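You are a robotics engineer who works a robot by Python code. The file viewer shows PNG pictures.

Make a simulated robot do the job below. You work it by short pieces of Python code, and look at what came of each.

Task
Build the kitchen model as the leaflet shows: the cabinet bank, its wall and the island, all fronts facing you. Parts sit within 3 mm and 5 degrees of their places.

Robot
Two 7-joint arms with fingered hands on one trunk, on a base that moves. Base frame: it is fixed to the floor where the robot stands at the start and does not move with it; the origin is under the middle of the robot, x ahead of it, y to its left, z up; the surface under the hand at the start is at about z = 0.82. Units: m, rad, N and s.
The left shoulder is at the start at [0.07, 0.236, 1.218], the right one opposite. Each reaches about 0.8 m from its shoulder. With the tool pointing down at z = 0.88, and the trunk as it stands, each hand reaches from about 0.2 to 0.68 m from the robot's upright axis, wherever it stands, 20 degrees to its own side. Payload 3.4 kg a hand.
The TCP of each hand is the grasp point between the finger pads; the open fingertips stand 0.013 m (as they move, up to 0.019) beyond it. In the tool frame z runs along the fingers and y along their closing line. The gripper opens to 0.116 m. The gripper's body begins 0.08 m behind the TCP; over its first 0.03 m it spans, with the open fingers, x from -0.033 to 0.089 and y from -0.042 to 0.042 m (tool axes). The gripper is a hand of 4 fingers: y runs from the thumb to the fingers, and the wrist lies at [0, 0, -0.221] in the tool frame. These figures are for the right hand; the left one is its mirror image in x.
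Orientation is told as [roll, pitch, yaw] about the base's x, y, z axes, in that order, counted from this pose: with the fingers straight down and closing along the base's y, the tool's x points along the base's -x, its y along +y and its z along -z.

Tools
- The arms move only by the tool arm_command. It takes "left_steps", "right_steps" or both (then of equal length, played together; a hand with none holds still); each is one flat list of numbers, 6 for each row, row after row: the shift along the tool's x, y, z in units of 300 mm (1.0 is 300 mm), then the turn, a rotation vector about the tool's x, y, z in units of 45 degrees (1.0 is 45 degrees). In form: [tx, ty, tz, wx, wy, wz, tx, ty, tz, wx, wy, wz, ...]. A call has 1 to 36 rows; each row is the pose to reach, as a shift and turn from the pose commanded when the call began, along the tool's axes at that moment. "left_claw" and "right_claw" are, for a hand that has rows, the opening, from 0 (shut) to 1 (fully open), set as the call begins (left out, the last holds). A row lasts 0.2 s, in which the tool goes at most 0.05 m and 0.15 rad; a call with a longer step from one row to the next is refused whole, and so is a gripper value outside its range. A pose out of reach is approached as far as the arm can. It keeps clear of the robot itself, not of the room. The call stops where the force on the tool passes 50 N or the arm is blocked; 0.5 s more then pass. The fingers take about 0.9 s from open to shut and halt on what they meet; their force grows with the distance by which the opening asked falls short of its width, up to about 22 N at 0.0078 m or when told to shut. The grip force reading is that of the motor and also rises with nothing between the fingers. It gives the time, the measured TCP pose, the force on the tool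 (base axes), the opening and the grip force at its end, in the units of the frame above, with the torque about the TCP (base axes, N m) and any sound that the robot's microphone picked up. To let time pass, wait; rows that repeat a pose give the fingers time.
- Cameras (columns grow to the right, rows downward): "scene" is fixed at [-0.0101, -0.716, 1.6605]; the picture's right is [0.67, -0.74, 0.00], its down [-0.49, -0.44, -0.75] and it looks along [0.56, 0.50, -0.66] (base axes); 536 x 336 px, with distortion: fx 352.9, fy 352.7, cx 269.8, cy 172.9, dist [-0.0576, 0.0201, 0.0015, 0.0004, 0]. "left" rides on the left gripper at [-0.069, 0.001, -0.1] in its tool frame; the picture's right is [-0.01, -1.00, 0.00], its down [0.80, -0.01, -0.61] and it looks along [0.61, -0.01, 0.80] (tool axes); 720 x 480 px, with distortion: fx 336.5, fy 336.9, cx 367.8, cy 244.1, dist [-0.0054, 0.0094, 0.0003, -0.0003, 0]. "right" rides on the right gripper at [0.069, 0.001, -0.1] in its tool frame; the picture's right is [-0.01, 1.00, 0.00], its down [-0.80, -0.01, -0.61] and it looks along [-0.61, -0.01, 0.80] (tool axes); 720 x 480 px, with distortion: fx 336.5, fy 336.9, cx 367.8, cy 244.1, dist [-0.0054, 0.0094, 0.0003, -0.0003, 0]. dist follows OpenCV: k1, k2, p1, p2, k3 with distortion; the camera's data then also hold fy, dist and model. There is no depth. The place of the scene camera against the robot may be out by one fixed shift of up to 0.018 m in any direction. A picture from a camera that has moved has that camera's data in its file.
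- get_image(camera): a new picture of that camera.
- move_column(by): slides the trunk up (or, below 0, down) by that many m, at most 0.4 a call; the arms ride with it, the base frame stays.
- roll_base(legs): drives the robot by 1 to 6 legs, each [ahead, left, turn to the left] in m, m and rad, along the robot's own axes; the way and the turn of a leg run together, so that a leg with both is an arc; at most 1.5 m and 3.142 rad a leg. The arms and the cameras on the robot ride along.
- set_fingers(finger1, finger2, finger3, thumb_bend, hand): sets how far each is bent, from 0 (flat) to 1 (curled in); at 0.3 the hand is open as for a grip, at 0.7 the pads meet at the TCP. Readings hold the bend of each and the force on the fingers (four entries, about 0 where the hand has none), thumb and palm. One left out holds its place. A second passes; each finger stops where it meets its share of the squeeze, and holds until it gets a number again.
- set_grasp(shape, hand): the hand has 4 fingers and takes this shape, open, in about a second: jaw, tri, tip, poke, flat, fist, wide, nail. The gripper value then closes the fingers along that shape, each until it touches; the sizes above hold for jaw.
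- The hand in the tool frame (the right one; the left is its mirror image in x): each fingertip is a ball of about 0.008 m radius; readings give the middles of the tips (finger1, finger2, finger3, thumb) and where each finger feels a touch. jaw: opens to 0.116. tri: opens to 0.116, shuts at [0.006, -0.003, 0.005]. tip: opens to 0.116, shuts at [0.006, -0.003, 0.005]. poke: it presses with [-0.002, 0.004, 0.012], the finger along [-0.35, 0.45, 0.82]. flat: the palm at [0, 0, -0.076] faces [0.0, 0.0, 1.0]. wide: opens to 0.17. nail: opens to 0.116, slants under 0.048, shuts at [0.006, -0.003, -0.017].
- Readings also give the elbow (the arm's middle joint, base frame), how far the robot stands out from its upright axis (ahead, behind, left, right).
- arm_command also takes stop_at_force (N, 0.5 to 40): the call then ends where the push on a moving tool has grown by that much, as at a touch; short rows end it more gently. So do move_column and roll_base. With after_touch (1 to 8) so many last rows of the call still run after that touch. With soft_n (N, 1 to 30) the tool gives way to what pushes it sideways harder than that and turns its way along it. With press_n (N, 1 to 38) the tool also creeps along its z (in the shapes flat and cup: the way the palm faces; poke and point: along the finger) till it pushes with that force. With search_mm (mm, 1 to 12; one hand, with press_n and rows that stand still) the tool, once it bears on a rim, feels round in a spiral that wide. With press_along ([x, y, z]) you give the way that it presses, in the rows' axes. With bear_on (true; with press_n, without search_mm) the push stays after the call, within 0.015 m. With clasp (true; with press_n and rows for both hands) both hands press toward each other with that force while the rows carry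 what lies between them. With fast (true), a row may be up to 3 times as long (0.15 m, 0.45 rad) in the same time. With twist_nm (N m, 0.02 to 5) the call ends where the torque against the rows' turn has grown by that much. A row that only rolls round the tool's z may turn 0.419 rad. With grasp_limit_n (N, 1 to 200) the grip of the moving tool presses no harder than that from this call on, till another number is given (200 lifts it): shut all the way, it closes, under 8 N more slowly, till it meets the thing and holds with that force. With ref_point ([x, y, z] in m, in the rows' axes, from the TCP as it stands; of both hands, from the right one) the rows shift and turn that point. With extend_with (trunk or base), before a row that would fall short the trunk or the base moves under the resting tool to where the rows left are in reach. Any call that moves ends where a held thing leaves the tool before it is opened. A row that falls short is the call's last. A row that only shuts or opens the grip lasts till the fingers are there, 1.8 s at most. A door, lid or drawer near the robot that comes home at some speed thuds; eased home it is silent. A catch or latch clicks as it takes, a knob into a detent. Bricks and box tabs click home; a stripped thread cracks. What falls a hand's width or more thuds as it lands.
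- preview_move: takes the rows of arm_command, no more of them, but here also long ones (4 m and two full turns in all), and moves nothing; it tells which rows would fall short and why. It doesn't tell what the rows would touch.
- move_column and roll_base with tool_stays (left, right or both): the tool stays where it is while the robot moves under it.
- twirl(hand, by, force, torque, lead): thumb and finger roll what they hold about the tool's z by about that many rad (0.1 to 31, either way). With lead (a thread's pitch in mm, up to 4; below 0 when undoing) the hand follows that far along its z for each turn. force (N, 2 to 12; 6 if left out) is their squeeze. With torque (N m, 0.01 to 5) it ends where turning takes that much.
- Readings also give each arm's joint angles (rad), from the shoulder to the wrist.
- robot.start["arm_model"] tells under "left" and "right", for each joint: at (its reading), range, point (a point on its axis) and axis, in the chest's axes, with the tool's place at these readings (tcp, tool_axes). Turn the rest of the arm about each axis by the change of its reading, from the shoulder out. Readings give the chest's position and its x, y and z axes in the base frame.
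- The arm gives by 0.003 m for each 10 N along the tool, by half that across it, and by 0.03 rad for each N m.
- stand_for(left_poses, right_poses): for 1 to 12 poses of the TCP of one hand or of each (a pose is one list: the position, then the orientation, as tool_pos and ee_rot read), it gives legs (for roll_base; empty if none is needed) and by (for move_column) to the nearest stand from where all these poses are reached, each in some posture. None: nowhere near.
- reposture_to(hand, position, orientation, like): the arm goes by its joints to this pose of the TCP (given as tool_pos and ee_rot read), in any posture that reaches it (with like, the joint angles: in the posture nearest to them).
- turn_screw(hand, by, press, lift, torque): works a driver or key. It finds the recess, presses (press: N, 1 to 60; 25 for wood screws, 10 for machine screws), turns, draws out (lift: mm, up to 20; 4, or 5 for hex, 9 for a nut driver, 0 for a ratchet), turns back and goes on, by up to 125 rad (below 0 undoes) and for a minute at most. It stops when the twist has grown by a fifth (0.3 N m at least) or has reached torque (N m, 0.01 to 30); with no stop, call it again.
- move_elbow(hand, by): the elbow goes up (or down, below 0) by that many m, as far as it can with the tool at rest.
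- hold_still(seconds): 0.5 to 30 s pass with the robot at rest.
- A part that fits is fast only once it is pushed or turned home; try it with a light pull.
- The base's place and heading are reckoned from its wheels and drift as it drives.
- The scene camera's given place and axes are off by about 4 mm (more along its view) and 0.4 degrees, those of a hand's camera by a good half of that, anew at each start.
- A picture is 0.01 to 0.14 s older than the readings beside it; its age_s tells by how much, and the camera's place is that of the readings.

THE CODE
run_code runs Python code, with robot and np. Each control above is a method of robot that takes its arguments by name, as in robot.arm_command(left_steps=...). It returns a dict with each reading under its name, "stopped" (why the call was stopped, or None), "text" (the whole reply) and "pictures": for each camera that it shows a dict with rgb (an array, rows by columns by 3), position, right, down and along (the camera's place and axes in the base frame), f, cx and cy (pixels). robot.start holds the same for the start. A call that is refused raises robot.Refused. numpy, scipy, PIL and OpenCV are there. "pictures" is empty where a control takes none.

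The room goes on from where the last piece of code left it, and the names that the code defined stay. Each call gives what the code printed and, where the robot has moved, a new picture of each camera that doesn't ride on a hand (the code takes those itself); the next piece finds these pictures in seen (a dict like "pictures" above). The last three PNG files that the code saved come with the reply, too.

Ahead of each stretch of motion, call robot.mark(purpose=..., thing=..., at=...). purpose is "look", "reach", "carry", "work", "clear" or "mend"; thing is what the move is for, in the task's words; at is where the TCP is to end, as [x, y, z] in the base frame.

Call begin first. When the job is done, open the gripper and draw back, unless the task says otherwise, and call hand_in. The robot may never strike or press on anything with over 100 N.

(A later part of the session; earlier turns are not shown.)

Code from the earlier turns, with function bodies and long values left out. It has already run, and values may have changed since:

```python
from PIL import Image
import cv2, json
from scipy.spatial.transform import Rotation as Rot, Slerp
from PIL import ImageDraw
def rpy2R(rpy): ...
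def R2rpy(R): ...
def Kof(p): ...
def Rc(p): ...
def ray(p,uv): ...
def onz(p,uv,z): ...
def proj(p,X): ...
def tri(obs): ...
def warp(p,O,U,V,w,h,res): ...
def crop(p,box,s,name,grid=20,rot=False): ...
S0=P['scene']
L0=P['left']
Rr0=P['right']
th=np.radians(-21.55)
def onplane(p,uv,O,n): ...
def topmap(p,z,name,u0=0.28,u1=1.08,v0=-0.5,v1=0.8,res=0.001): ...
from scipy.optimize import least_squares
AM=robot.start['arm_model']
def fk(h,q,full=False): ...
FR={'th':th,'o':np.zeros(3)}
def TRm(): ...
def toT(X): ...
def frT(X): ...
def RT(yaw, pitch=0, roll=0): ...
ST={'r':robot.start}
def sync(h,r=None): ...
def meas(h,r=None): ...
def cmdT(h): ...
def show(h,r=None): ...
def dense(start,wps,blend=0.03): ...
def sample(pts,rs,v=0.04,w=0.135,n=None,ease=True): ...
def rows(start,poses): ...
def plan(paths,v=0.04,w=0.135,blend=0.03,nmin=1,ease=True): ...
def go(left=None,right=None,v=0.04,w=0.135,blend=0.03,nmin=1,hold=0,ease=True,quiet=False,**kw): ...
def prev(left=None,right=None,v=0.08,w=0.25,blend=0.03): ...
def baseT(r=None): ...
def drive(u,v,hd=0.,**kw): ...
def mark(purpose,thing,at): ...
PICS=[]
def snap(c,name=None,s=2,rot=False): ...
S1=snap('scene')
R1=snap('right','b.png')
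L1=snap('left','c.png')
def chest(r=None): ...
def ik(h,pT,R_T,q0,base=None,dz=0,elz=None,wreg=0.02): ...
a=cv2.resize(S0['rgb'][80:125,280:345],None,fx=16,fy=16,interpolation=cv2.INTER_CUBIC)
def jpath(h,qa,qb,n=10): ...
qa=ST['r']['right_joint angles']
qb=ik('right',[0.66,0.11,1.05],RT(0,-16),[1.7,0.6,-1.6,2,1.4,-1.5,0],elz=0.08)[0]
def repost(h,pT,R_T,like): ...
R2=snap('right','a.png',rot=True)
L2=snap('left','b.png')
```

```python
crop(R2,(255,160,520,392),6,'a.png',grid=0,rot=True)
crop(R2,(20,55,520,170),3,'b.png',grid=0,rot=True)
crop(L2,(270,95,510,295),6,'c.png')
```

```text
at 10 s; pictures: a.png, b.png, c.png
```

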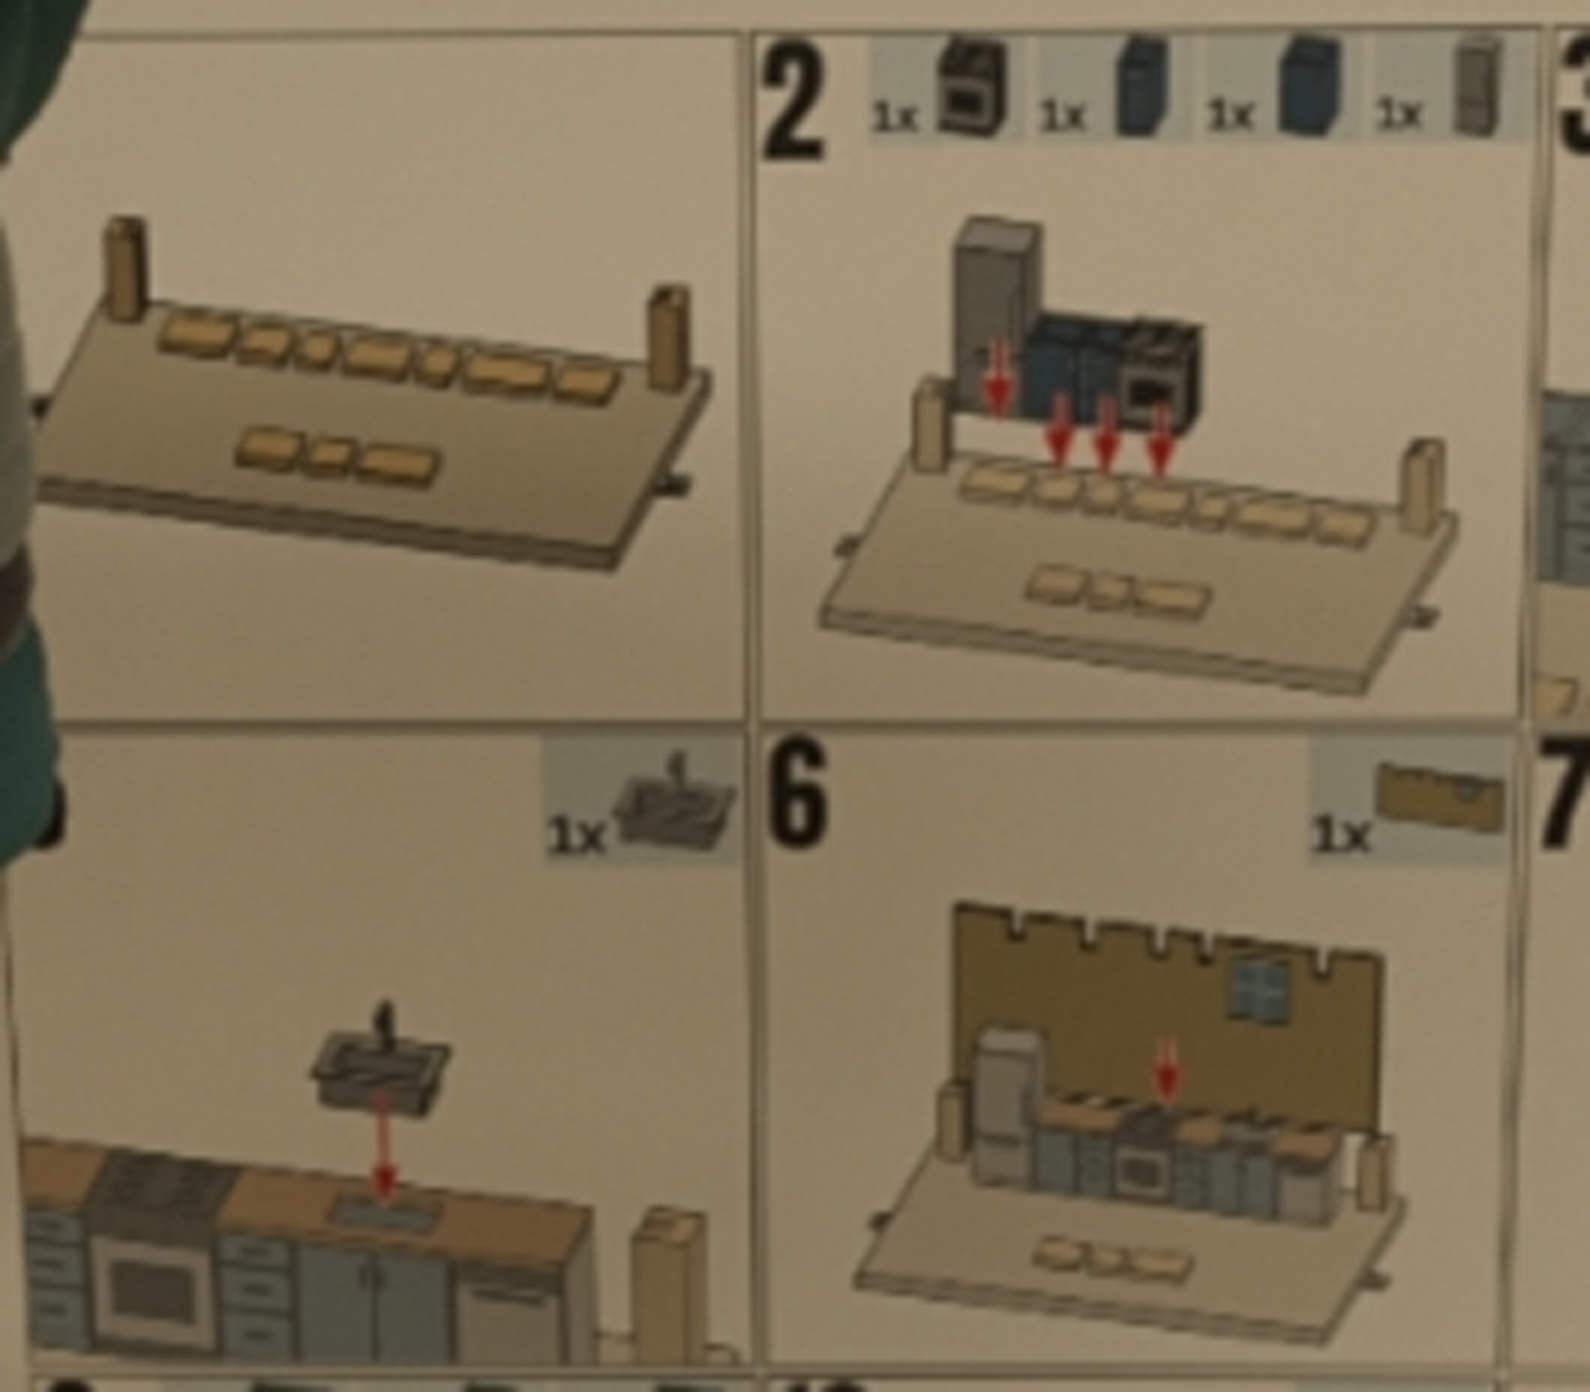

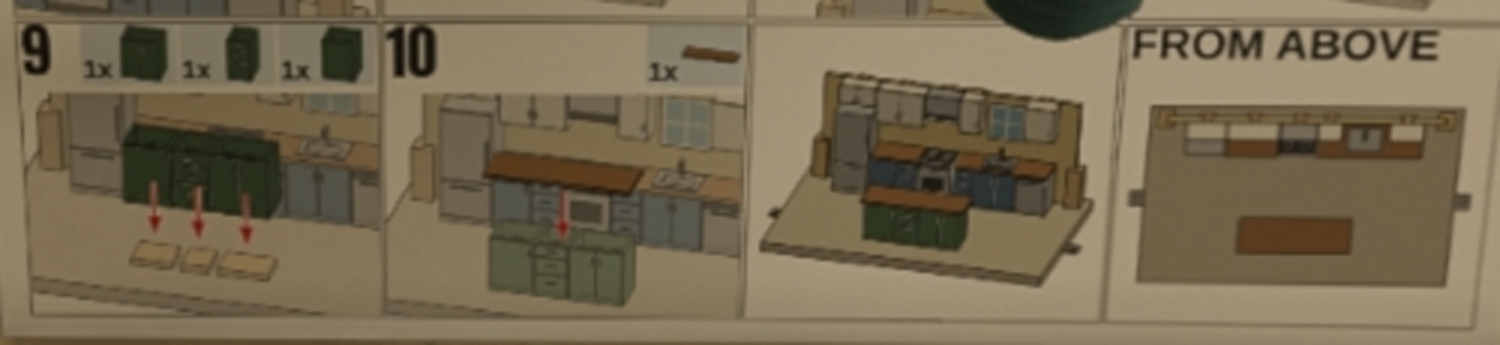

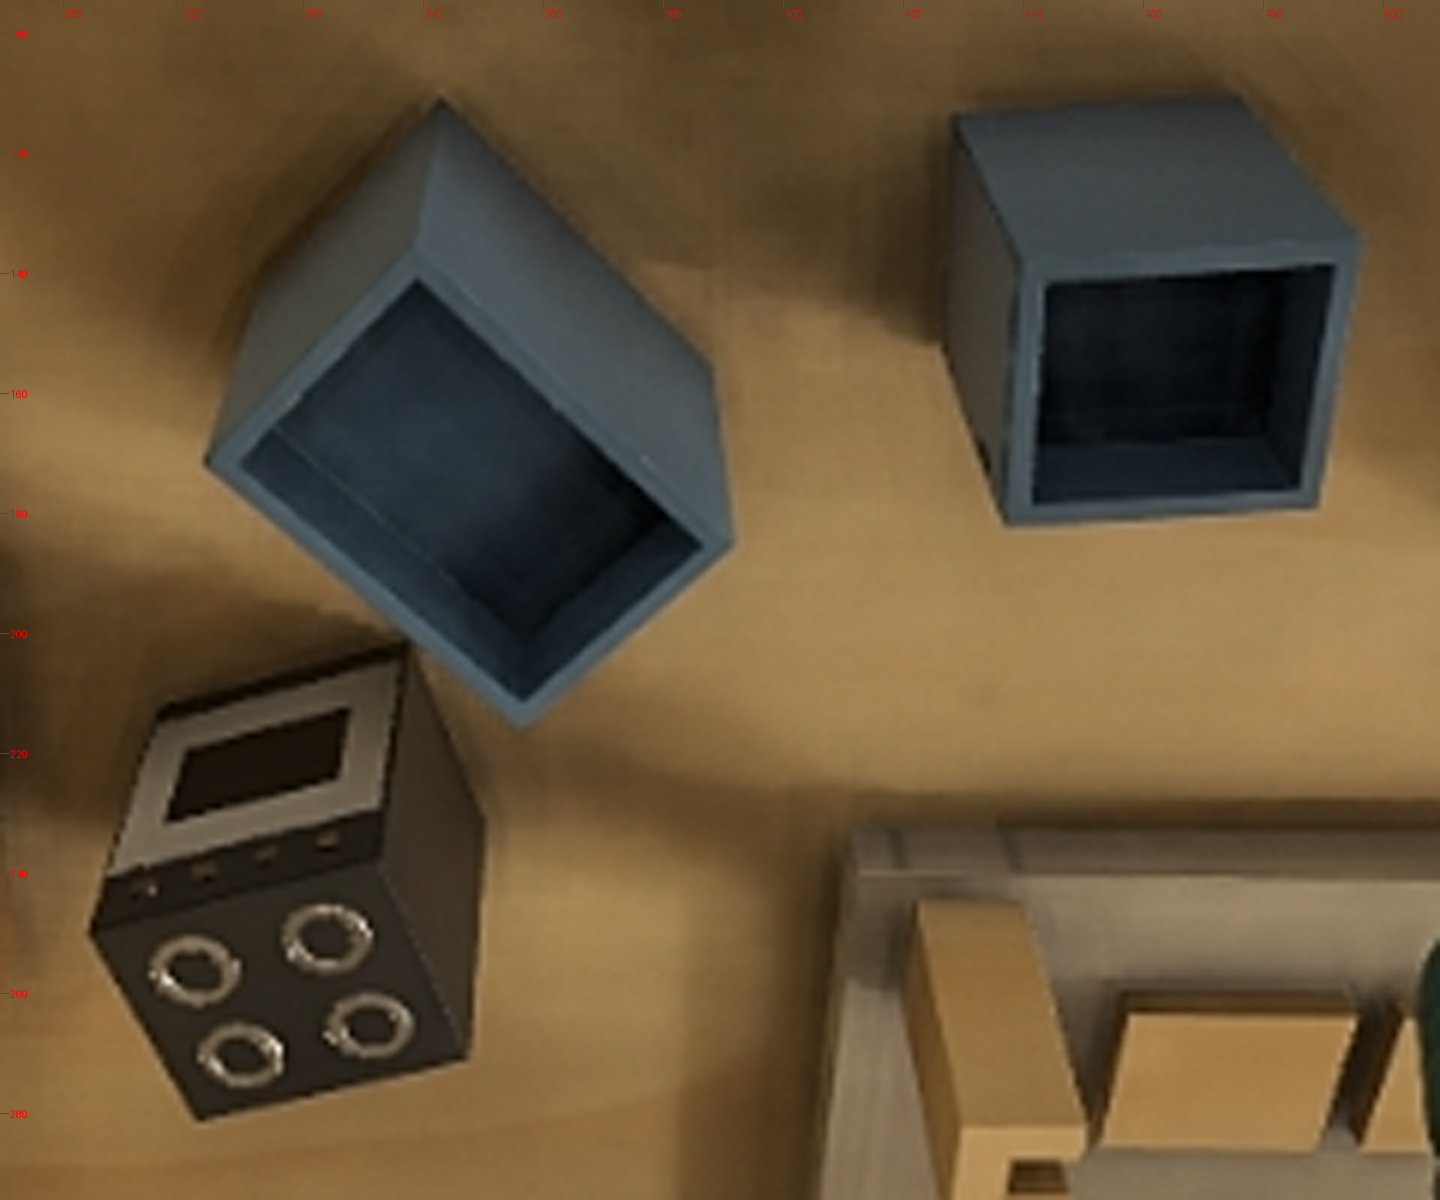

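```python
from scipy.ndimage import map_coordinates, gaussian_filter
CAL={'left':np.zeros(6),'right':np.zeros(6),'scene':np.zeros(6)}
STAND={0:np.array([0,0,th]),1:np.array([0,0,th]),'s':np.array([0,0,th])}; CUR=[1]
for p,c in ((S0,'scene'),(L0,'left'),(Rr0,'right')): p['cam']=c; p['stand']=0
for p in PICS: p['stand']=1
S0['stand']=S1['stand']='s'
def setFR():
    s=STAND[CUR[0]]; FR['o']=np.array([s[0],s[1],0.]); FR['th']=float(s[2])
_snap=snap
def snap(c,name=None,s=2,rot=False):
    p=_snap(c,name,s,rot); p['stand']='s' if c=='scene' else CUR[0]; return p
def view(p,cal=None,stand=None,extra=None):
    cal=CAL[p['cam']] if cal is None else cal; s=STAND[p['stand']] if stand is None else stand
    M=p.get('_M')
    if M is None: M=p['_M']=Rc(p)
    pos=p['position']+cal[:3]@M; M=Rot.from_rotvec(cal[3:]).as_matrix()@M
    if extra is not None: pos=pos+extra[:3]@M; M=Rot.from_rotvec(extra[3:]).as_matrix()@M
    c,sn=np.cos(s[2]),np.sin(s[2]); Z=np.array([[c,-sn,0],[sn,c,0],[0,0,1]])
    pos=(pos-[s[0],s[1],0])@Z; M=M@Z
    return dict(position=pos,right=M[0],down=M[1],along=M[2],f=p['f'],fy=p['fy'],cx=p['cx'],cy=p['cy'],dist=p['dist'],rgb=p['rgb'],M=M)
_Rc=Rc
def Rc(p): return p['M'] if 'M' in p else _Rc(p)
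def fimg(p):
    if '_f' not in p: p['_f']=gaussian_filter(np.sqrt(p['rgb'].astype(np.float32)/255)*255,(0.5,0.5,0))
    return p['_f']
def edge_meas(p,V,A,B,rng=3.,margin=0.1,step=2.5,thr=2.0,mask=None):
    a,b=proj(V,[A,B]); L=np.linalg.norm(b-a)
    if L<4 or L>3000: return np.zeros(0),np.zeros((0,2)),np.zeros((0,2))
    n=int(min(max(3,L/step),30)); t=np.linspace(margin,1-margin,n); X=A+t[:,None]*(B-A); x=proj(V,X)
    d=(b-a)/L; nn=np.array([-d[1],d[0]]); o=np.arange(-rng-0.75,rng+0.76,0.25)
    F=fimg(p); H,W=F.shape[:2]
    prof=0
    for k in (-1,0,1):
        g=x[:,None,:]+o[None,:,None]*nn+k*d
        prof=prof+np.stack([map_coordinates(F[...,c],[g[...,1],g[...,0]],order=1,mode='nearest') for c in range(3)],-1)/3
    G=np.linalg.norm(prof[:,4:]-prof[:,:-4],axis=-1); oo=o[2:-2]
    Gw=G*np.exp(-0.5*(oo/(rng*1.0))**2)
    i=Gw.argmax(1); ok=(i>0)&(i<len(oo)-1)&(x[:,0]>3)&(x[:,0]<W-4)&(x[:,1]>3)&(x[:,1]<H-4)
    off=np.zeros(n)
    for k in range(n):
        j=i[k]
        while 0<j<len(oo)-1 and max(G[k,j-1],G[k,j+1])>G[k,j]: j+=1 if G[k,j+1]>G[k,j-1] else -1
        if j==0 or j==len(oo)-1 or G[k,j]<thr*1.7: ok[k]=False; continue
        lo,hi=max(0,j-4),min(len(oo),j+5); w=np.clip(G[k,lo:hi]-0.6*G[k,j],0,None); off[k]=(w*oo[lo:hi]).sum()/w.sum()
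    m=p.get('mask')
    if m is not None:
        xi=np.clip(x.round().astype(int),0,[W-1,H-1]); ok&=~m[xi[:,1],xi[:,0]]
    return t[ok],(x+off[:,None]*nn)[ok],np.tile(nn,(ok.sum(),1))
def efit(model,x0,sig,rngs=(4,3,2,1.5),verbose=True,fs=0.4):
    # model(x dict)-> list of (pic, view, segs[n,2,3])
    keys=[k for k in x0 if k in sig]; x=dict(x0); s=np.array([sig[k] for k in keys]); z=np.zeros(len(keys))
    def mk(z): 
        d=dict(x0); d.update({k:x0[k]+z[i]*s[i] for i,k in enumerate(keys)}); return d
    for rng in rngs:
        Mm=[]
        for p,V,segs in model(mk(z)):
            I=[];T=[];U=[];N=[]
            for j,(A,B) in enumerate(segs):
                t,u,nn=edge_meas(p,V,A,B,rng); I+= [j]*len(t); T+=list(t); U+=list(u); N+=list(nn)
            Mm.append((np.array(I,int),np.array(T),np.array(U).reshape(-1,2),np.array(N).reshape(-1,2)))
        def res(z):
            o=[]
            for (p,V,segs),(I,T,U,N) in zip(model(mk(z)),Mm):
                if len(I)==0: continue
                segs=np.array(segs); X=segs[I,0]+T[:,None]*(segs[I,1]-segs[I,0])
                e=((proj(V,X)-U)*N).sum(1)/fs
                o.append(np.sign(e)*np.sqrt(np.log1p(e*e))*0.6)
            return np.concatenate(o+[z])
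        so=least_squares(res,z,diff_step=None,max_nfev=25,x_scale='jac'); z=so.x
    r=so.fun[:-len(z)]; cov=np.linalg.inv(so.jac.T@so.jac); sd=np.sqrt(np.diag(cov))*s; out=mk(z)
    if verbose:
        print('n',len(r),'med px',round(float(np.median(np.sqrt(np.expm1((r/0.6)**2))))*fs,2),' '.join(f'{k}={out[k]:.4f}({sd[i]:.4f})' for i,k in enumerate(keys)))
    return out
def overlay(p,V,segs,name,box=None,s=None,pad=25,col=(255,0,0),segs2=None,ret=False):
    al=list(segs)+(list(segs2) if segs2 is not None else [])
    pts=proj(V,np.array(al).reshape(-1,3)); H,W=p['rgb'].shape[:2]
    if box is None: box=(int(max(0,pts[:,0].min()-pad)),int(max(0,pts[:,1].min()-pad)),int(min(W,pts[:,0].max()+pad)),int(min(H,pts[:,1].max()+pad)))
    x0,y0,x1,y1=box; s=s or max(2,min(8,int(1300/(x1-x0)),int(1000/(y1-y0))))
    a=cv2.resize(p['rgb'][y0:y1,x0:x1],None,fx=s,fy=s,interpolation=cv2.INTER_CUBIC); a=np.clip(255*(a/255.)**0.8,0,255).astype(np.uint8)
    im=Image.fromarray(a); d=ImageDraw.Draw(im)
    for S_,c in ((segs,col),(segs2 if segs2 is not None else [],(0,255,255))):
        for A,B in S_:
            q=(proj(V,np.linspace(A,B,16))-[x0,y0]+0.5)*s
            for k in range(0,15,2): d.line([*q[k],*q[k+1]],fill=c)
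    g=20
    for x in range((x0//g+1)*g,x1,g): X=(x-x0+.5)*s; d.line([X,0,X,8],fill='yellow'); d.text((X+2,8),str(x),fill='yellow')
    for y in range((y0//g+1)*g,y1,g): Y=(y-y0+.5)*s; d.line([0,Y,8,Y],fill='yellow'); d.text((10,Y-5),str(y),fill='yellow')
    if ret: return im
    im.save(name)
def Rz(a): 
    c,s=np.cos(a),np.sin(a); return np.array([[c,-s,0],[s,c,0],[0,0,1.]])
def boxsegs(C,c,R,d,w,h,rim=0,toponly=False,nobottom=False):
    # box with bottom centre c, local x = depth d, y = width w; C camera position; visible edges
    c=np.array(c,float); l=R.T@(C-c); S=[]
    P_=lambda x,y,z:c+R@np.array([x,y,z])
    vx={1:l[0]>d/2+0.006,-1:l[0]<-d/2-0.006}; vy={1:l[1]>w/2+0.006,-1:l[1]<-w/2-0.006}
    for s in (1,-1):
        S+= [(P_(s*d/2,-w/2,h),P_(s*d/2,w/2,h)),(P_(-d/2,s*w/2,h),P_(d/2,s*w/2,h))]
        if rim: S+=[(P_(s*(d/2-rim),-w/2+rim,h),P_(s*(d/2-rim),w/2-rim,h)),(P_(-d/2+rim,s*(w/2-rim),h),P_(d/2-rim,s*(w/2-rim),h))]
    return S
def box_all(C,c,R,d,w,h,rim=0,toponly=False,nobottom=False,vis=None):
    S=boxsegs(C,c,R,d,w,h,rim)
    if toponly: return S
    c=np.array(c,float); l=vis if vis is not None else R.T@(C-c); P_=lambda x,y,z:c+R@np.array([x,y,z])
    vx={1:l[0]>d/2+0.006,-1:l[0]<-d/2-0.006}; vy={1:l[1]>w/2+0.006,-1:l[1]<-w/2-0.006}
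    for s in (1,-1):
        if vx[s] and not nobottom: S.append((P_(s*d/2,-w/2,0),P_(s*d/2,w/2,0)))
        if vy[s] and not nobottom: S.append((P_(-d/2,s*w/2,0),P_(d/2,s*w/2,0)))
        for t in (1,-1):
            if vx[s] or vy[t]: S.append((P_(s*d/2,t*w/2,0),P_(s*d/2,t*w/2,h)))
    return S
def handmask(p,grow=4):
    m=np.zeros(p['rgb'].shape[:2],np.uint8)
    polys=[[(143,185),(150,160),(175,152),(200,160),(209,180),(198,243),(222,240),(233,255),(230,335),(245,375),(265,425),(490,420),(500,370),(508,340),(503,255),(520,241),(541,243),(532,175),(545,158),(570,156),(595,175),(652,260),(648,400),(680,480),(60,480),(105,420),(88,280),(76,255),(85,235),(113,220)]]
    for q in polys:
        q=np.array(q)
        if p['cam']=='right': q=np.c_[727-q[:,0]-12,q[:,1]]; 
        cv2.fillPoly(m,[q.astype(np.int32)],1)
        if p['cam']=='right': cv2.fillPoly(m,[(q+[30,0]).astype(np.int32)],1)
    p['mask']=cv2.dilate(m,np.ones((2*grow+1,2*grow+1),np.uint8))>0
for p in (L0,L1,L2,Rr0,R1,R2): handmask(p)
# rough triangulation
V1,V2=view(L1),view(L2)
print('plinth1 back-left',tri([(V1,(293.5,153.5)),(V2,(457.3,263.2))]))
print('plinth1 front-left',tri([(V1,(295.5,181)),(V2,(453,285.5))]))
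print('plate corner top',tri([(V1,(246,129.5)),(V2,(413,240.3))]))
print('post top',tri([(V1,(240.5,155)),(V2,(429.5,282.3))]))
print('blue2 top corner',tri([(V1,(147,75)),(V2,(356.5,215.3))]))
print('blue2 bottom corner',tri([(V1,(198,31)),(V2,(388,155.5))]))
print('oven top corner',tri([(V1,(121,157.5)),(V2,(302.7,281))]))
print('oven bottom corner',tri([(V1,(187.7,123)),(V2,(350,231.5))]))
```

```text
plinth1 back-left (array([0.5991, 0.3105, 0.8406]), [array([ 0., -0.]), array([-0.,  0.])])
plinth1 front-left (array([0.5608, 0.3112, 0.8445]), [array([ 0.3, -0.5]), array([-0.3,  0.5])])
plate corner top (array([0.628 , 0.3714, 0.8302]), [array([ 0.3, -0.5]), array([-0.3,  0.5])])
post top (array([0.6217, 0.3591, 0.901 ]), [array([ 0., -0.]), array([-0.,  0.])])
blue2 top corner (array([0.7037, 0.4422, 0.8891]), [array([ 0.1, -0.2]), array([-0.1,  0.2])])
blue2 bottom corner (array([0.7372, 0.4082, 0.8158]), [array([ 0.3, -0.7]), array([-0.4,  0.6])])
oven top corner (array([0.6134, 0.5068, 0.8921]), [array([ 0.3, -0.3]), array([-0.2,  0.3])])
oven bottom corner (array([0.6309, 0.4539, 0.8154]), [array([ 0.3, -0.4]), array([-0.3,  0.4])])
at 10 s; pictures: none, as the robot has not moved
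```

```python
print(tri([(V2,(436.7,181.5)),(V1,(212,35))]), onz(V2,[[436.7,181.5],[489,179],[496.3,133.5],[439,137.7]],0.889))
print(onz(V2,[[356.5,215.3],[391.7,184.5],[339.5,135.5],[303.3,171]],0.889))
print(onz(V2,[[302.7,281],[347.5,270.5],[332.5,238],[284.3,249.5]],0.893))
print(onz(V2,[[342,375],[363,379],[371,361],[351,358]],0.889))
G=dict(pu=0.495,pv=0.14,pa=0.,zt=0.817,zb=0.832,zp=0.841,bu0=0.0625,bu1=0.1045,iu0=-0.096,iu1=-0.054,hw=0.232,pu0=-0.147,pu1=0.137)
ve=[0.311,0.259,0.2495,0.2138,0.204,0.179,0.169,0.1205,0.1105,0.0855,0.0755,0.014,0.004,-0.038]
for i,v in enumerate(ve): G[f'b{i}']=v-0.14
for i,v in enumerate([0.212,0.168,0.158,0.128,0.118,0.063]): G[f'i{i}']=v-0.14
def plinth_segs(x,C,bank=range(7),isl=range(3),plate=True):
    R=Rz(x['pa']); O=np.array([x['pu'],x['pv'],0]); S=[]
    for pre,idx,(a,b) in (('b',bank,(x['bu0'],x['bu1'])),('i',isl,(x['iu0'],x['iu1']))):
        for k in idx:
            l,r=x[f'{pre}{2*k}'],x[f'{pre}{2*k+1}']
            S+=boxsegs(C,O+R@[(a+b)/2,(l+r)/2,x['zb']],R,b-a,l-r,x['zp']-x['zb'])
    return S
for n,(p,V) in enumerate(((L2,V2),(L1,V1),(Rr0,view(Rr0)))):
    overlay(p,V,plinth_segs(G,V['position']),'abc'[n]+'.png')
```

```text
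(array([0.7408, 0.3648, 0.8869]), [array([-0.5,  0.8]), array([ 0.4, -0.9])]) [[0.7427 0.3649 0.889 ]
 [0.7458 0.3154 0.889 ]
 [0.7894 0.3189 0.889 ]
 [0.7852 0.3685 0.889 ]]
[[0.7039 0.4421 0.889 ]
 [0.7392 0.4078 0.889 ]
 [0.7863 0.456  0.889 ]
 [0.7525 0.4914 0.889 ]]
[[0.6148 0.5063 0.893 ]
 [0.6318 0.4531 0.893 ]
 [0.6778 0.4678 0.893 ]
 [0.6618 0.5212 0.893 ]]
[[0.4113 0.468  0.889 ]
 [0.4003 0.4354 0.889 ]
 [0.4488 0.4235 0.889 ]
 [0.4561 0.4531 0.889 ]]
at 10 s; pictures: a.png, b.png, c.png
```

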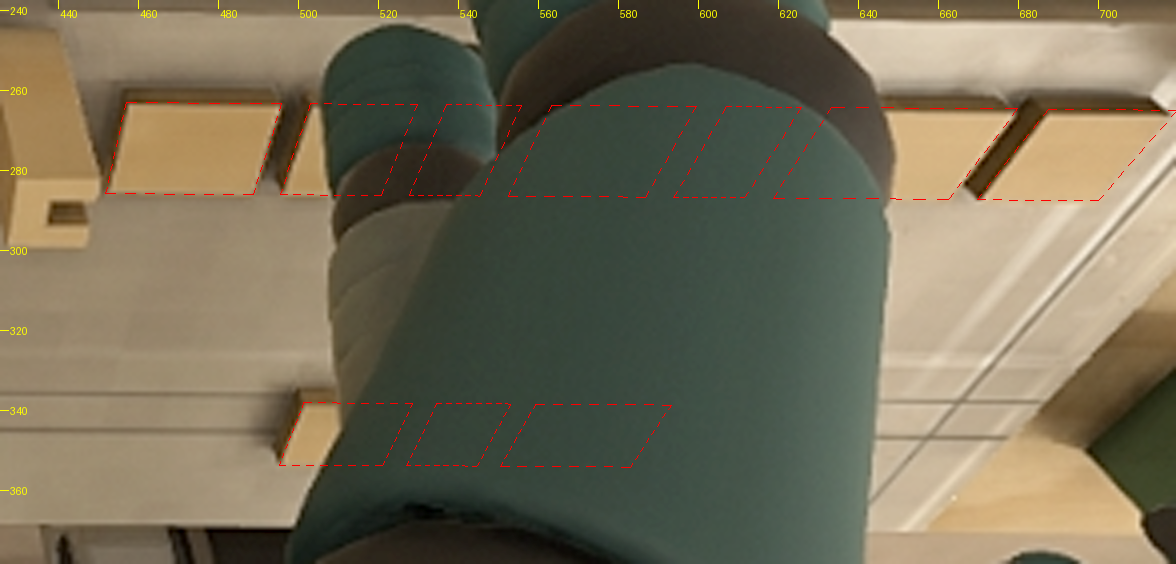

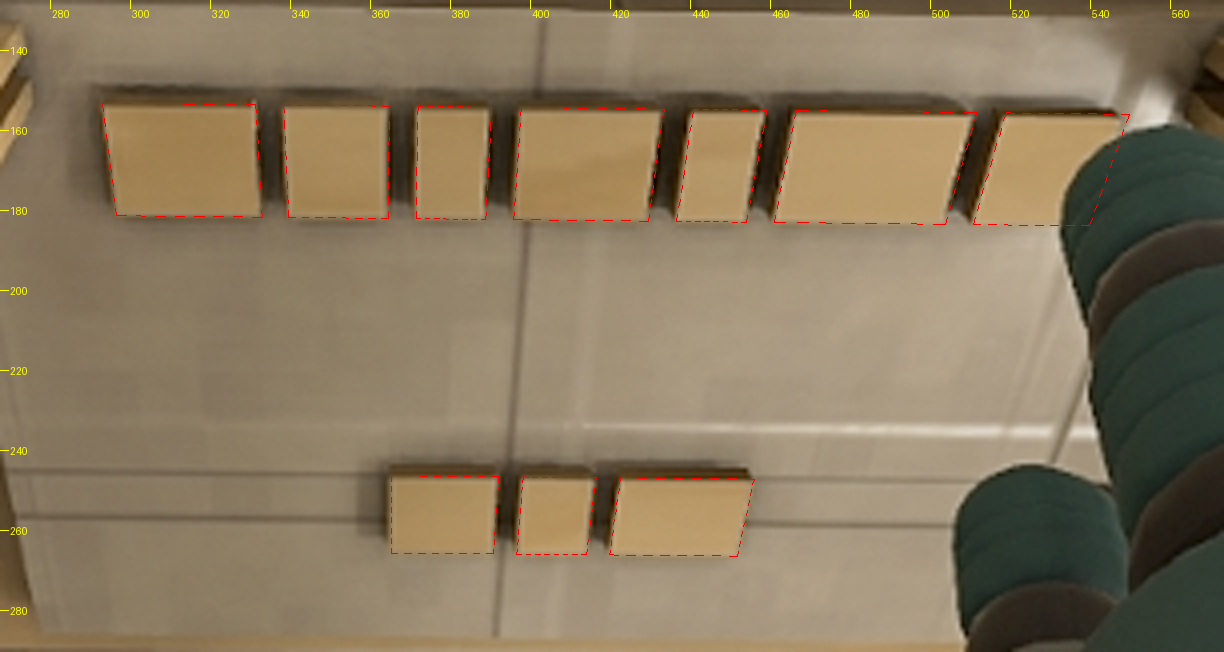

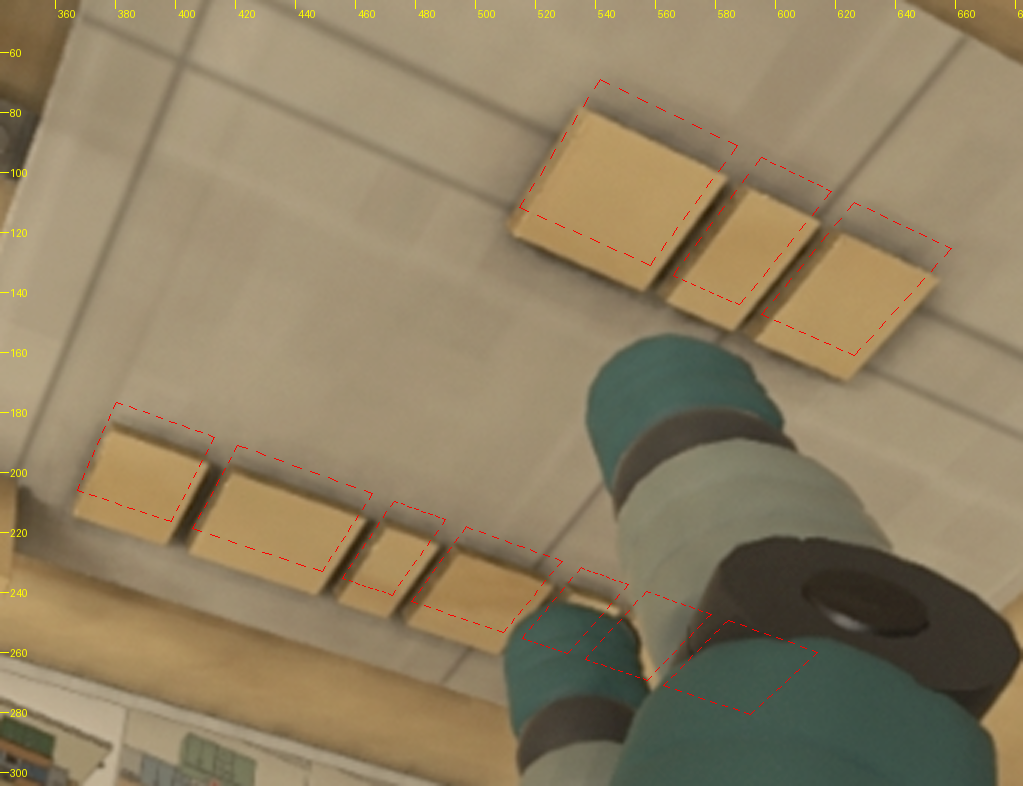

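```python
SIG={k:0.003 for k in G}; SIG.update(pa=0.01,zp=0.005,zt=0.005); 
for k in ('pu','pv','zb','hw','pu0','pu1'): SIG.pop(k)
def addp(**kw):
    for k,(v,s) in kw.items(): G[k]=v; SIG[k]=s
for c in 'LR':
    for i in range(6): addp(**{f'{c}c{i}':(0.,0.002 if i<3 else 0.004)})
addp(D=(0.050,0.002),H=(0.072,0.003),rim=(0.0035,0.001))
# objects: name -> pose keys ; yaw a = direction of local +x (back of the part); front is local -x
def addobj(n,u,v,a,w,d=None,h=None,s=0.01):
    addp(**{n+'_u':(u,s),n+'_v':(v,s),n+'_a':(np.radians(a),0.1),n+'_w':(w,0.003)})
    if d: addp(**{n+'_d':(d,0.003)})
    if h: addp(**{n+'_h':(h,0.004)})
addobj('blue1',0.7658,0.342,-85.5,0.0435)
addobj('blue2',0.7455,0.4493,-44.5,0.068)
addobj('oven',0.6465,0.487,-162.5,0.056,h=0.076)
def objsegs(x,n,C,**kw):
    op=kw.pop('open',not(n+'_h' in x))
    return box_all(C,[x[n+'_u'],x[n+'_v'],x['zt']],Rz(x[n+'_a']),x.get(n+'_d',x['D']),x[n+'_w'],x.get(n+'_h',x['H']),x['rim'] if op else 0,**kw)
OBS={}
def see(p,fn):
    OBS[p['id']]=(p,fn)
    for i in range(6): addp(**{f"e{p['id']}_{i}":(0.,0.0003 if i<3 else 0.001)})
def vw(x,p):
    c=p['cam'][0].upper(); k=p['stand']
    st=np.array([x[f's{k}_{i}'] for i in range(3)]) if f's{k}_0' in x else None
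    ex=np.array([x[f"e{p['id']}_{i}"] for i in range(6)]) if f"e{p['id']}_0" in x else None
    return view(p,np.array([x[f'{c}c{i}'] for i in range(6)]) if c!='S' else None,st,ex)
def model_for(ids):
    def m(x):
        o=[]
        for i in ids:
            p,fn=OBS[i]; V=vw(x,p); o.append((p,V,fn(x,V['position'])))
        return o
    return m
def fit(ids,free=None,rngs=(3,2,1.5),show_=None,commit=True):
    m=model_for(ids)
    # keep only parameters that are read by the model
    class Tr(dict):
        used=set()
        def __getitem__(s,k): Tr.used.add(k); return dict.__getitem__(s,k)
        def get(s,k,d=None):
            if k in s: Tr.used.add(k)
            return dict.get(s,k,d)
    m(Tr(G))
    sig={k:SIG[k] for k in SIG if k in Tr.used and (free is None or any(k.startswith(f) for f in free))}
    x0=dict(G)
    for k in sig:
        if k[0]=='e' and k[1].isdigit() or k[:2] in('Lc','Rc'): x0[k]=PRI.get(k,0.)
    out=efit2(m,G,x0,sig,rngs)
    if commit: G.update(out)
    return out
PRI={}
def efit2(model,xi,x0,sig,rngs,fs=0.4):
    keys=list(sig); s=np.array([sig[k] for k in keys]); z=np.array([(xi[k]-x0[k])/sig[k] for k in keys])
    def mk(z):
        d=dict(x0); d.update({k:x0[k]+z[i]*s[i] for i,k in enumerate(keys)}); return d
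    for rng in rngs:
        Mm=[]; base=model(mk(z))
        for p,V,segs in base:
            I=[];T=[];U=[];N=[]
            for j,(A,B) in enumerate(segs):
                t,u,nn=edge_meas(p,V,A,B,rng); I+=[j]*len(t); T+=list(t); U+=list(u); N+=list(nn)
            Mm.append((np.array(I,int),np.array(T),np.array(U).reshape(-1,2),np.array(N).reshape(-1,2),len(segs)))
        def raw(z):
            o=[]
            for (p,V,segs),(I,T,U,N,ns),b in zip(model(mk(z)),Mm,base):
                if len(I)==0: continue
                if len(segs)!=ns: return None
                segs=np.array(segs); X=segs[I,0]+T[:,None]*(segs[I,1]-segs[I,0])
                o.append(((proj(V,X)-U)*N).sum(1))
            return np.concatenate(o)
        e0=raw(z); J=np.zeros((len(e0),len(z)))
        for i in range(len(z)):
            for dd in (1e-3,-1e-3):
                z2=z.copy(); z2[i]+=dd; e=raw(z2)
                if e is not None: J[:,i]=(e-e0)/dd; break
        dz=np.zeros(len(z))
        for it in range(15):
            e=e0+J@dz; sc=max(fs,rng/2*0.7**it); w=0.3/(fs**2)/(1+(e/sc)**2)
            A=J.T@(J*w[:,None])+np.eye(len(z)); dz=np.linalg.solve(A,-J.T@(w*e0)-z)
        z=z+dz
    sd=np.sqrt(np.diag(np.linalg.inv(A)))*s; out=mk(z)
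    print('n',len(e),'med px',round(float(np.median(abs(e))),2),' '.join((f'{k}={np.degrees(out[k]):.2f}deg({np.degrees(sd[i]):.2f})' if k.endswith('_a') or k=='pa' else f'{k}={out[k]:.4f}({sd[i]*1000:.1f})') for i,k in enumerate(keys) if not(k[0]=='e' and k[1].isdigit())))
    return out
def ov(p,name,**kw):
    V=vw(G,p); return overlay(p,V,OBS[p['id']][1](G,V['position']),name,**kw)
see(L1,lambda x,C:plinth_segs(x,C)+objsegs(x,'blue1',C)+objsegs(x,'blue2',C)+objsegs(x,'oven',C))
see(L2,lambda x,C:plinth_segs(x,C,[0,1,5,6],[0])+objsegs(x,'blue1',C)+objsegs(x,'blue2',C)+objsegs(x,'oven',C))
fit([L1['id'],L2['id']],rngs=(4,3,2,1.5))
ov(L2,'a.png',box=(270,95,510,295)); ov(L1,'b.png',box=(60,0,400,200))
```

```text
n 1548 med px 0.12 pa=-0.15deg(0.12) zt=0.8160(1.9) zp=0.8423(1.9) bu0=0.0628(1.2) bu1=0.1037(1.2) iu0=-0.0953(1.4) iu1=-0.0544(1.3) b0=0.1702(0.8) b1=0.1189(0.7) b2=0.1092(0.7) b3=0.0736(0.7) b4=0.0640(0.7) b5=0.0391(0.7) b6=0.0292(0.7) b7=-0.0191(0.7) b8=-0.0289(0.7) b9=-0.0542(0.7) b10=-0.0642(0.7) b11=-0.1252(0.8) b12=-0.1352(0.8) b13=-0.1755(0.9) i0=0.0721(0.7) i1=0.0276(0.8) i2=0.0181(0.8) i3=-0.0123(0.8) i4=-0.0221(0.8) i5=-0.0770(0.8) Lc0=0.0016(1.0) Lc1=-0.0002(1.5) Lc2=-0.0001(1.6) Lc3=0.0012(1.6) Lc4=0.0021(1.6) Lc5=-0.0006(1.7) D=0.0496(0.1) H=0.0723(0.4) rim=0.0038(0.1) blue1_u=0.7644(1.3) blue1_v=0.3403(0.8) blue1_a=-85.89deg(0.24) blue1_w=0.0438(0.2) blue2_u=0.7441(1.3) blue2_v=0.4487(0.9) blue2_a=-44.66deg(0.18) blue2_w=0.0696(0.2) oven_u=0.6455(1.3) oven_v=0.4864(0.9) oven_a=-162.34deg(0.25) oven_w=0.0561(0.3) oven_h=0.0774(0.4)
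at 10 s; pictures: a.png, b.png
```

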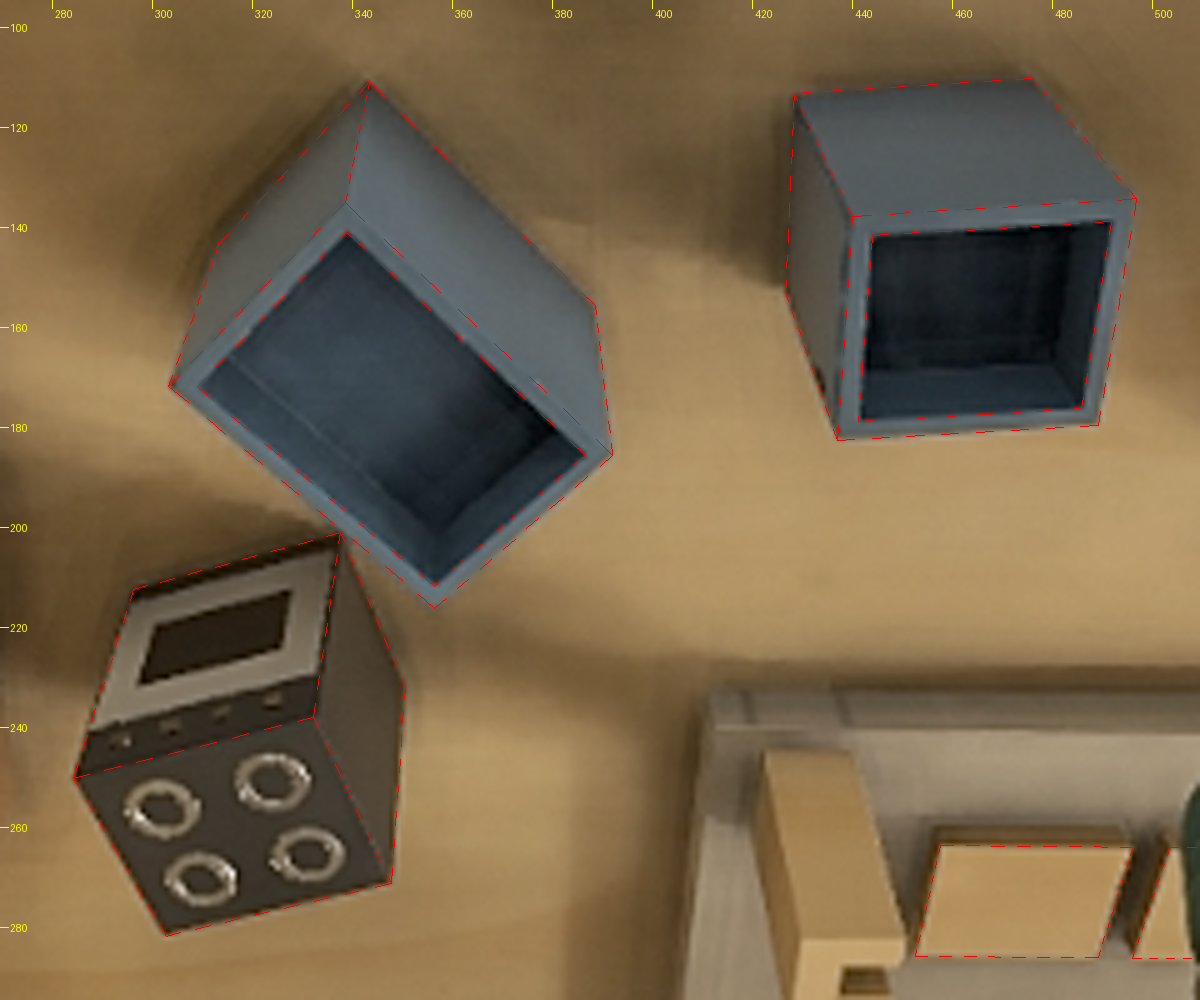

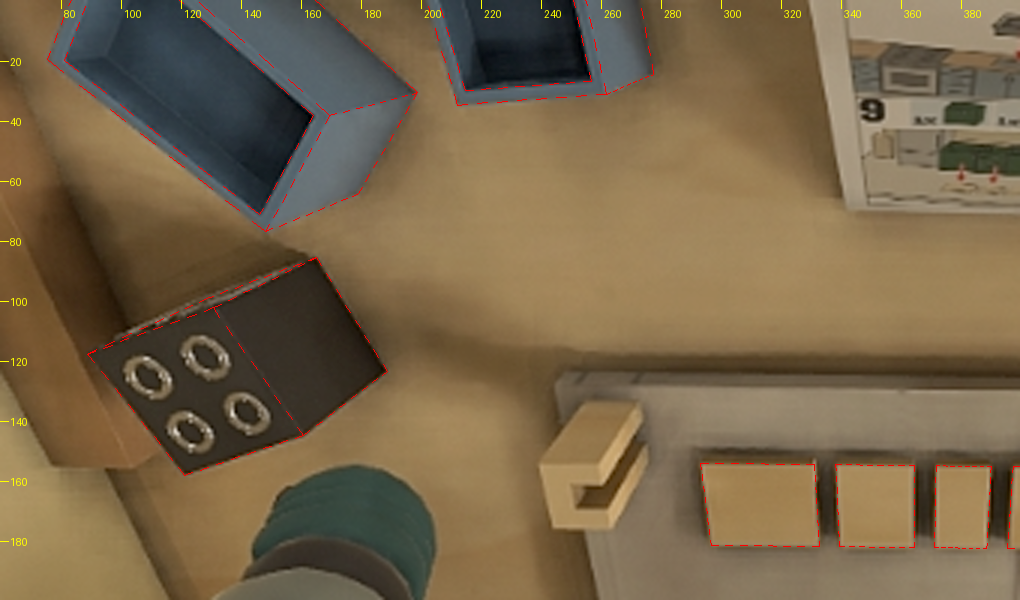

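```python
def toolT(p,h=None):
    h=h or p['cam']; s=STAND[p['stand']]; Z=Rz(s[2]); st=p['st']
    return (np.array(st[h+'_tool_pos'])-[s[0],s[1],0])@Z, Z.T@rpy2R(st[h+'_ee_rot'])
def tipsegs(p,V,r=0.008):
    t,R=toolT(p); S=[]
    for f in p['st'][p['cam']+'_fingertips']:
        c=t+R@np.array(f); d=c-V['position']; d/=np.linalg.norm(d); a=np.cross(d,R[:,1]); a/=np.linalg.norm(a); b=np.cross(d,a)
        q=[c+r*(np.cos(x)*a+np.sin(x)*b) for x in np.linspace(0,2*np.pi,17)]
        S+=list(zip(q[:-1],q[1:]))
    return S
V=vw(G,L2)
overlay(L2,V,tipsegs(L2,V),'a.png',box=(130,140,250,290),s=6)
overlay(L2,V,tipsegs(L2,V),'b.png',box=(490,140,610,290),s=6)
print(L2['st']['left_fingertips'])
print('handle',onplane(V,[[432.5,168],[434.5,173]],[0.7644,0.3403+0.025,0],np.array([-0.072,0.997,0])))
t,R=toolT(L2); print((L2['position']-np.array(L2['st']['left_tool_pos']))@rpy2R(L2['st']['left_ee_rot']), Rc(L2)@rpy2R(L2['st']['left_ee_rot']))
t,R=toolT(L1); print((L1['position']-np.array(L1['st']['left_tool_pos']))@rpy2R(L1['st']['left_ee_rot']), Rc(L1)@rpy2R(L1['st']['left_ee_rot']))
```

```text
[[-0.0193, 0.0659, 0.0048], [0.0194, 0.0661, 0.0055], [0.0188, -0.0657, 0.005], [-0.0192, -0.0664, 0.0047]]
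handle [[0.7428 0.3637 0.86  ]
 [0.7435 0.3638 0.8729]]
[-0.0711  0.0003 -0.1   ] [[-0.0075 -1.     -0.    ]
 [ 0.7945 -0.006  -0.6073]
 [ 0.6072 -0.0046  0.7945]]
[-0.0697  0.0004 -0.0996] [[-0.0091 -1.     -0.0002]
 [ 0.7937 -0.0071 -0.6082]
 [ 0.6082 -0.0057  0.7937]]
at 10 s; pictures: a.png, b.png
```

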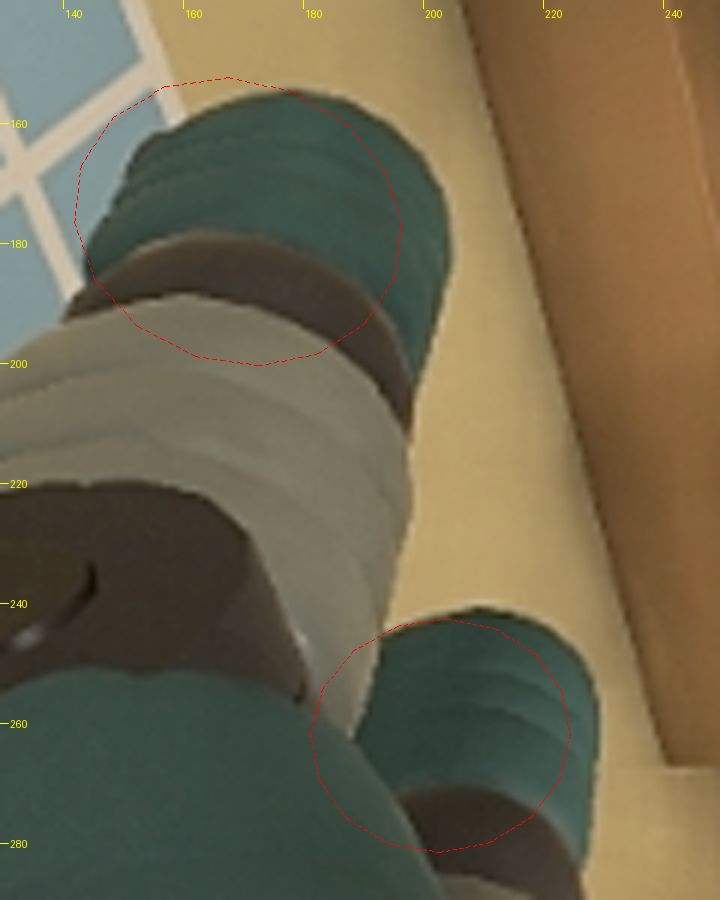

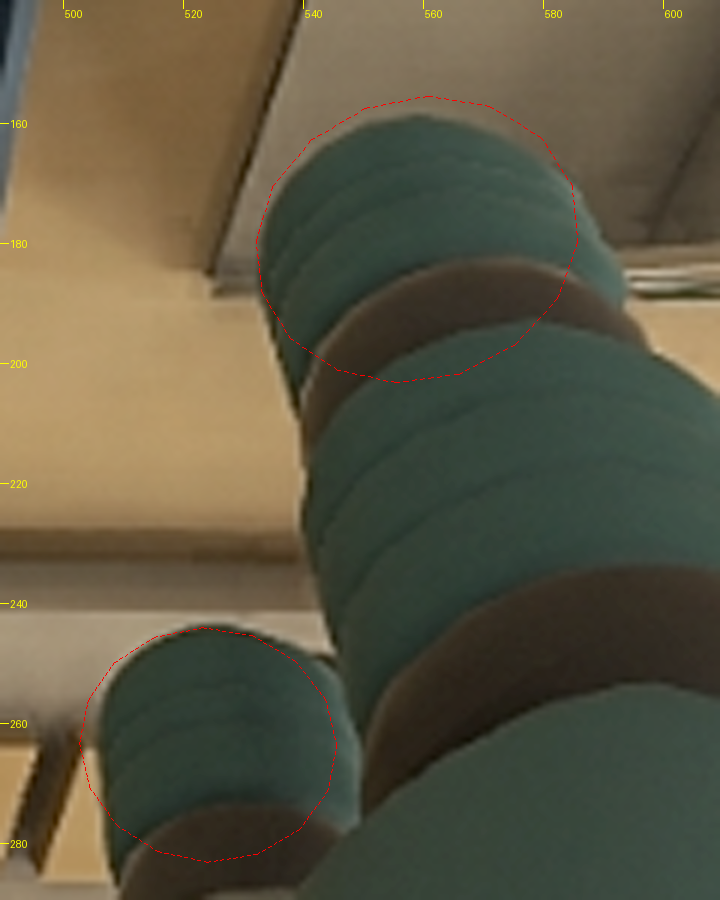

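```python
V1=vw(G,L1); VS=view(S1)
print(onz(V1,[[657,269],[677,254],[694.5,269],[674,283.5]],0.888))
print(onz(VS,[[259.5,277.6],[272.5,278],[272,295],[258.7,295]],0.888))
crop(L1,(620,220,720,300),10,'a.png')
prev(left=[([0.7644,0.3403,0.965],RT(4.1)),([0.7644,0.3403,0.883],None)])
prev(right=[([0.56,-0.1,1.05],RT(-12)),([0.45,-0.26,1.0],RT(-25)),([0.445,-0.26,0.88],None)])
```

```text
[[ 0.4379 -0.2381  0.888 ]
 [ 0.4678 -0.2516  0.888 ]
 [ 0.4386 -0.2946  0.888 ]
 [ 0.4075 -0.281   0.888 ]]
[[ 0.4441 -0.2279  0.888 ]
 [ 0.4725 -0.2432  0.888 ]
 [ 0.4507 -0.2839  0.888 ]
 [ 0.4223 -0.2698  0.888 ]]
4 rows: every row is in reach
left fingertips at the last pose, as now bent (base frame): [[0.871, 0.094, 0.879], [0.835, 0.105, 0.879], [0.796, -0.021, 0.879], [0.832, -0.032, 0.879]]
8 rows: right hand would fall short: row 4, 5, 6, 7, 8 (row 4: joint 4 at its end (1 is at the shoulder); short by 0.056 m and 0.07 rad; the last pose is in reach with the trunk moved by 0.05 m; with extend_with the robot looks for a place from which the rows are in reach)
right fingertips at the last pose, as now bent (base frame): [[0.353, -0.346, 0.876], [0.379, -0.374, 0.876], [0.283, -0.464, 0.875], [0.257, -0.437, 0.875]]
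at 10 s; pictures: scene, a.png
```

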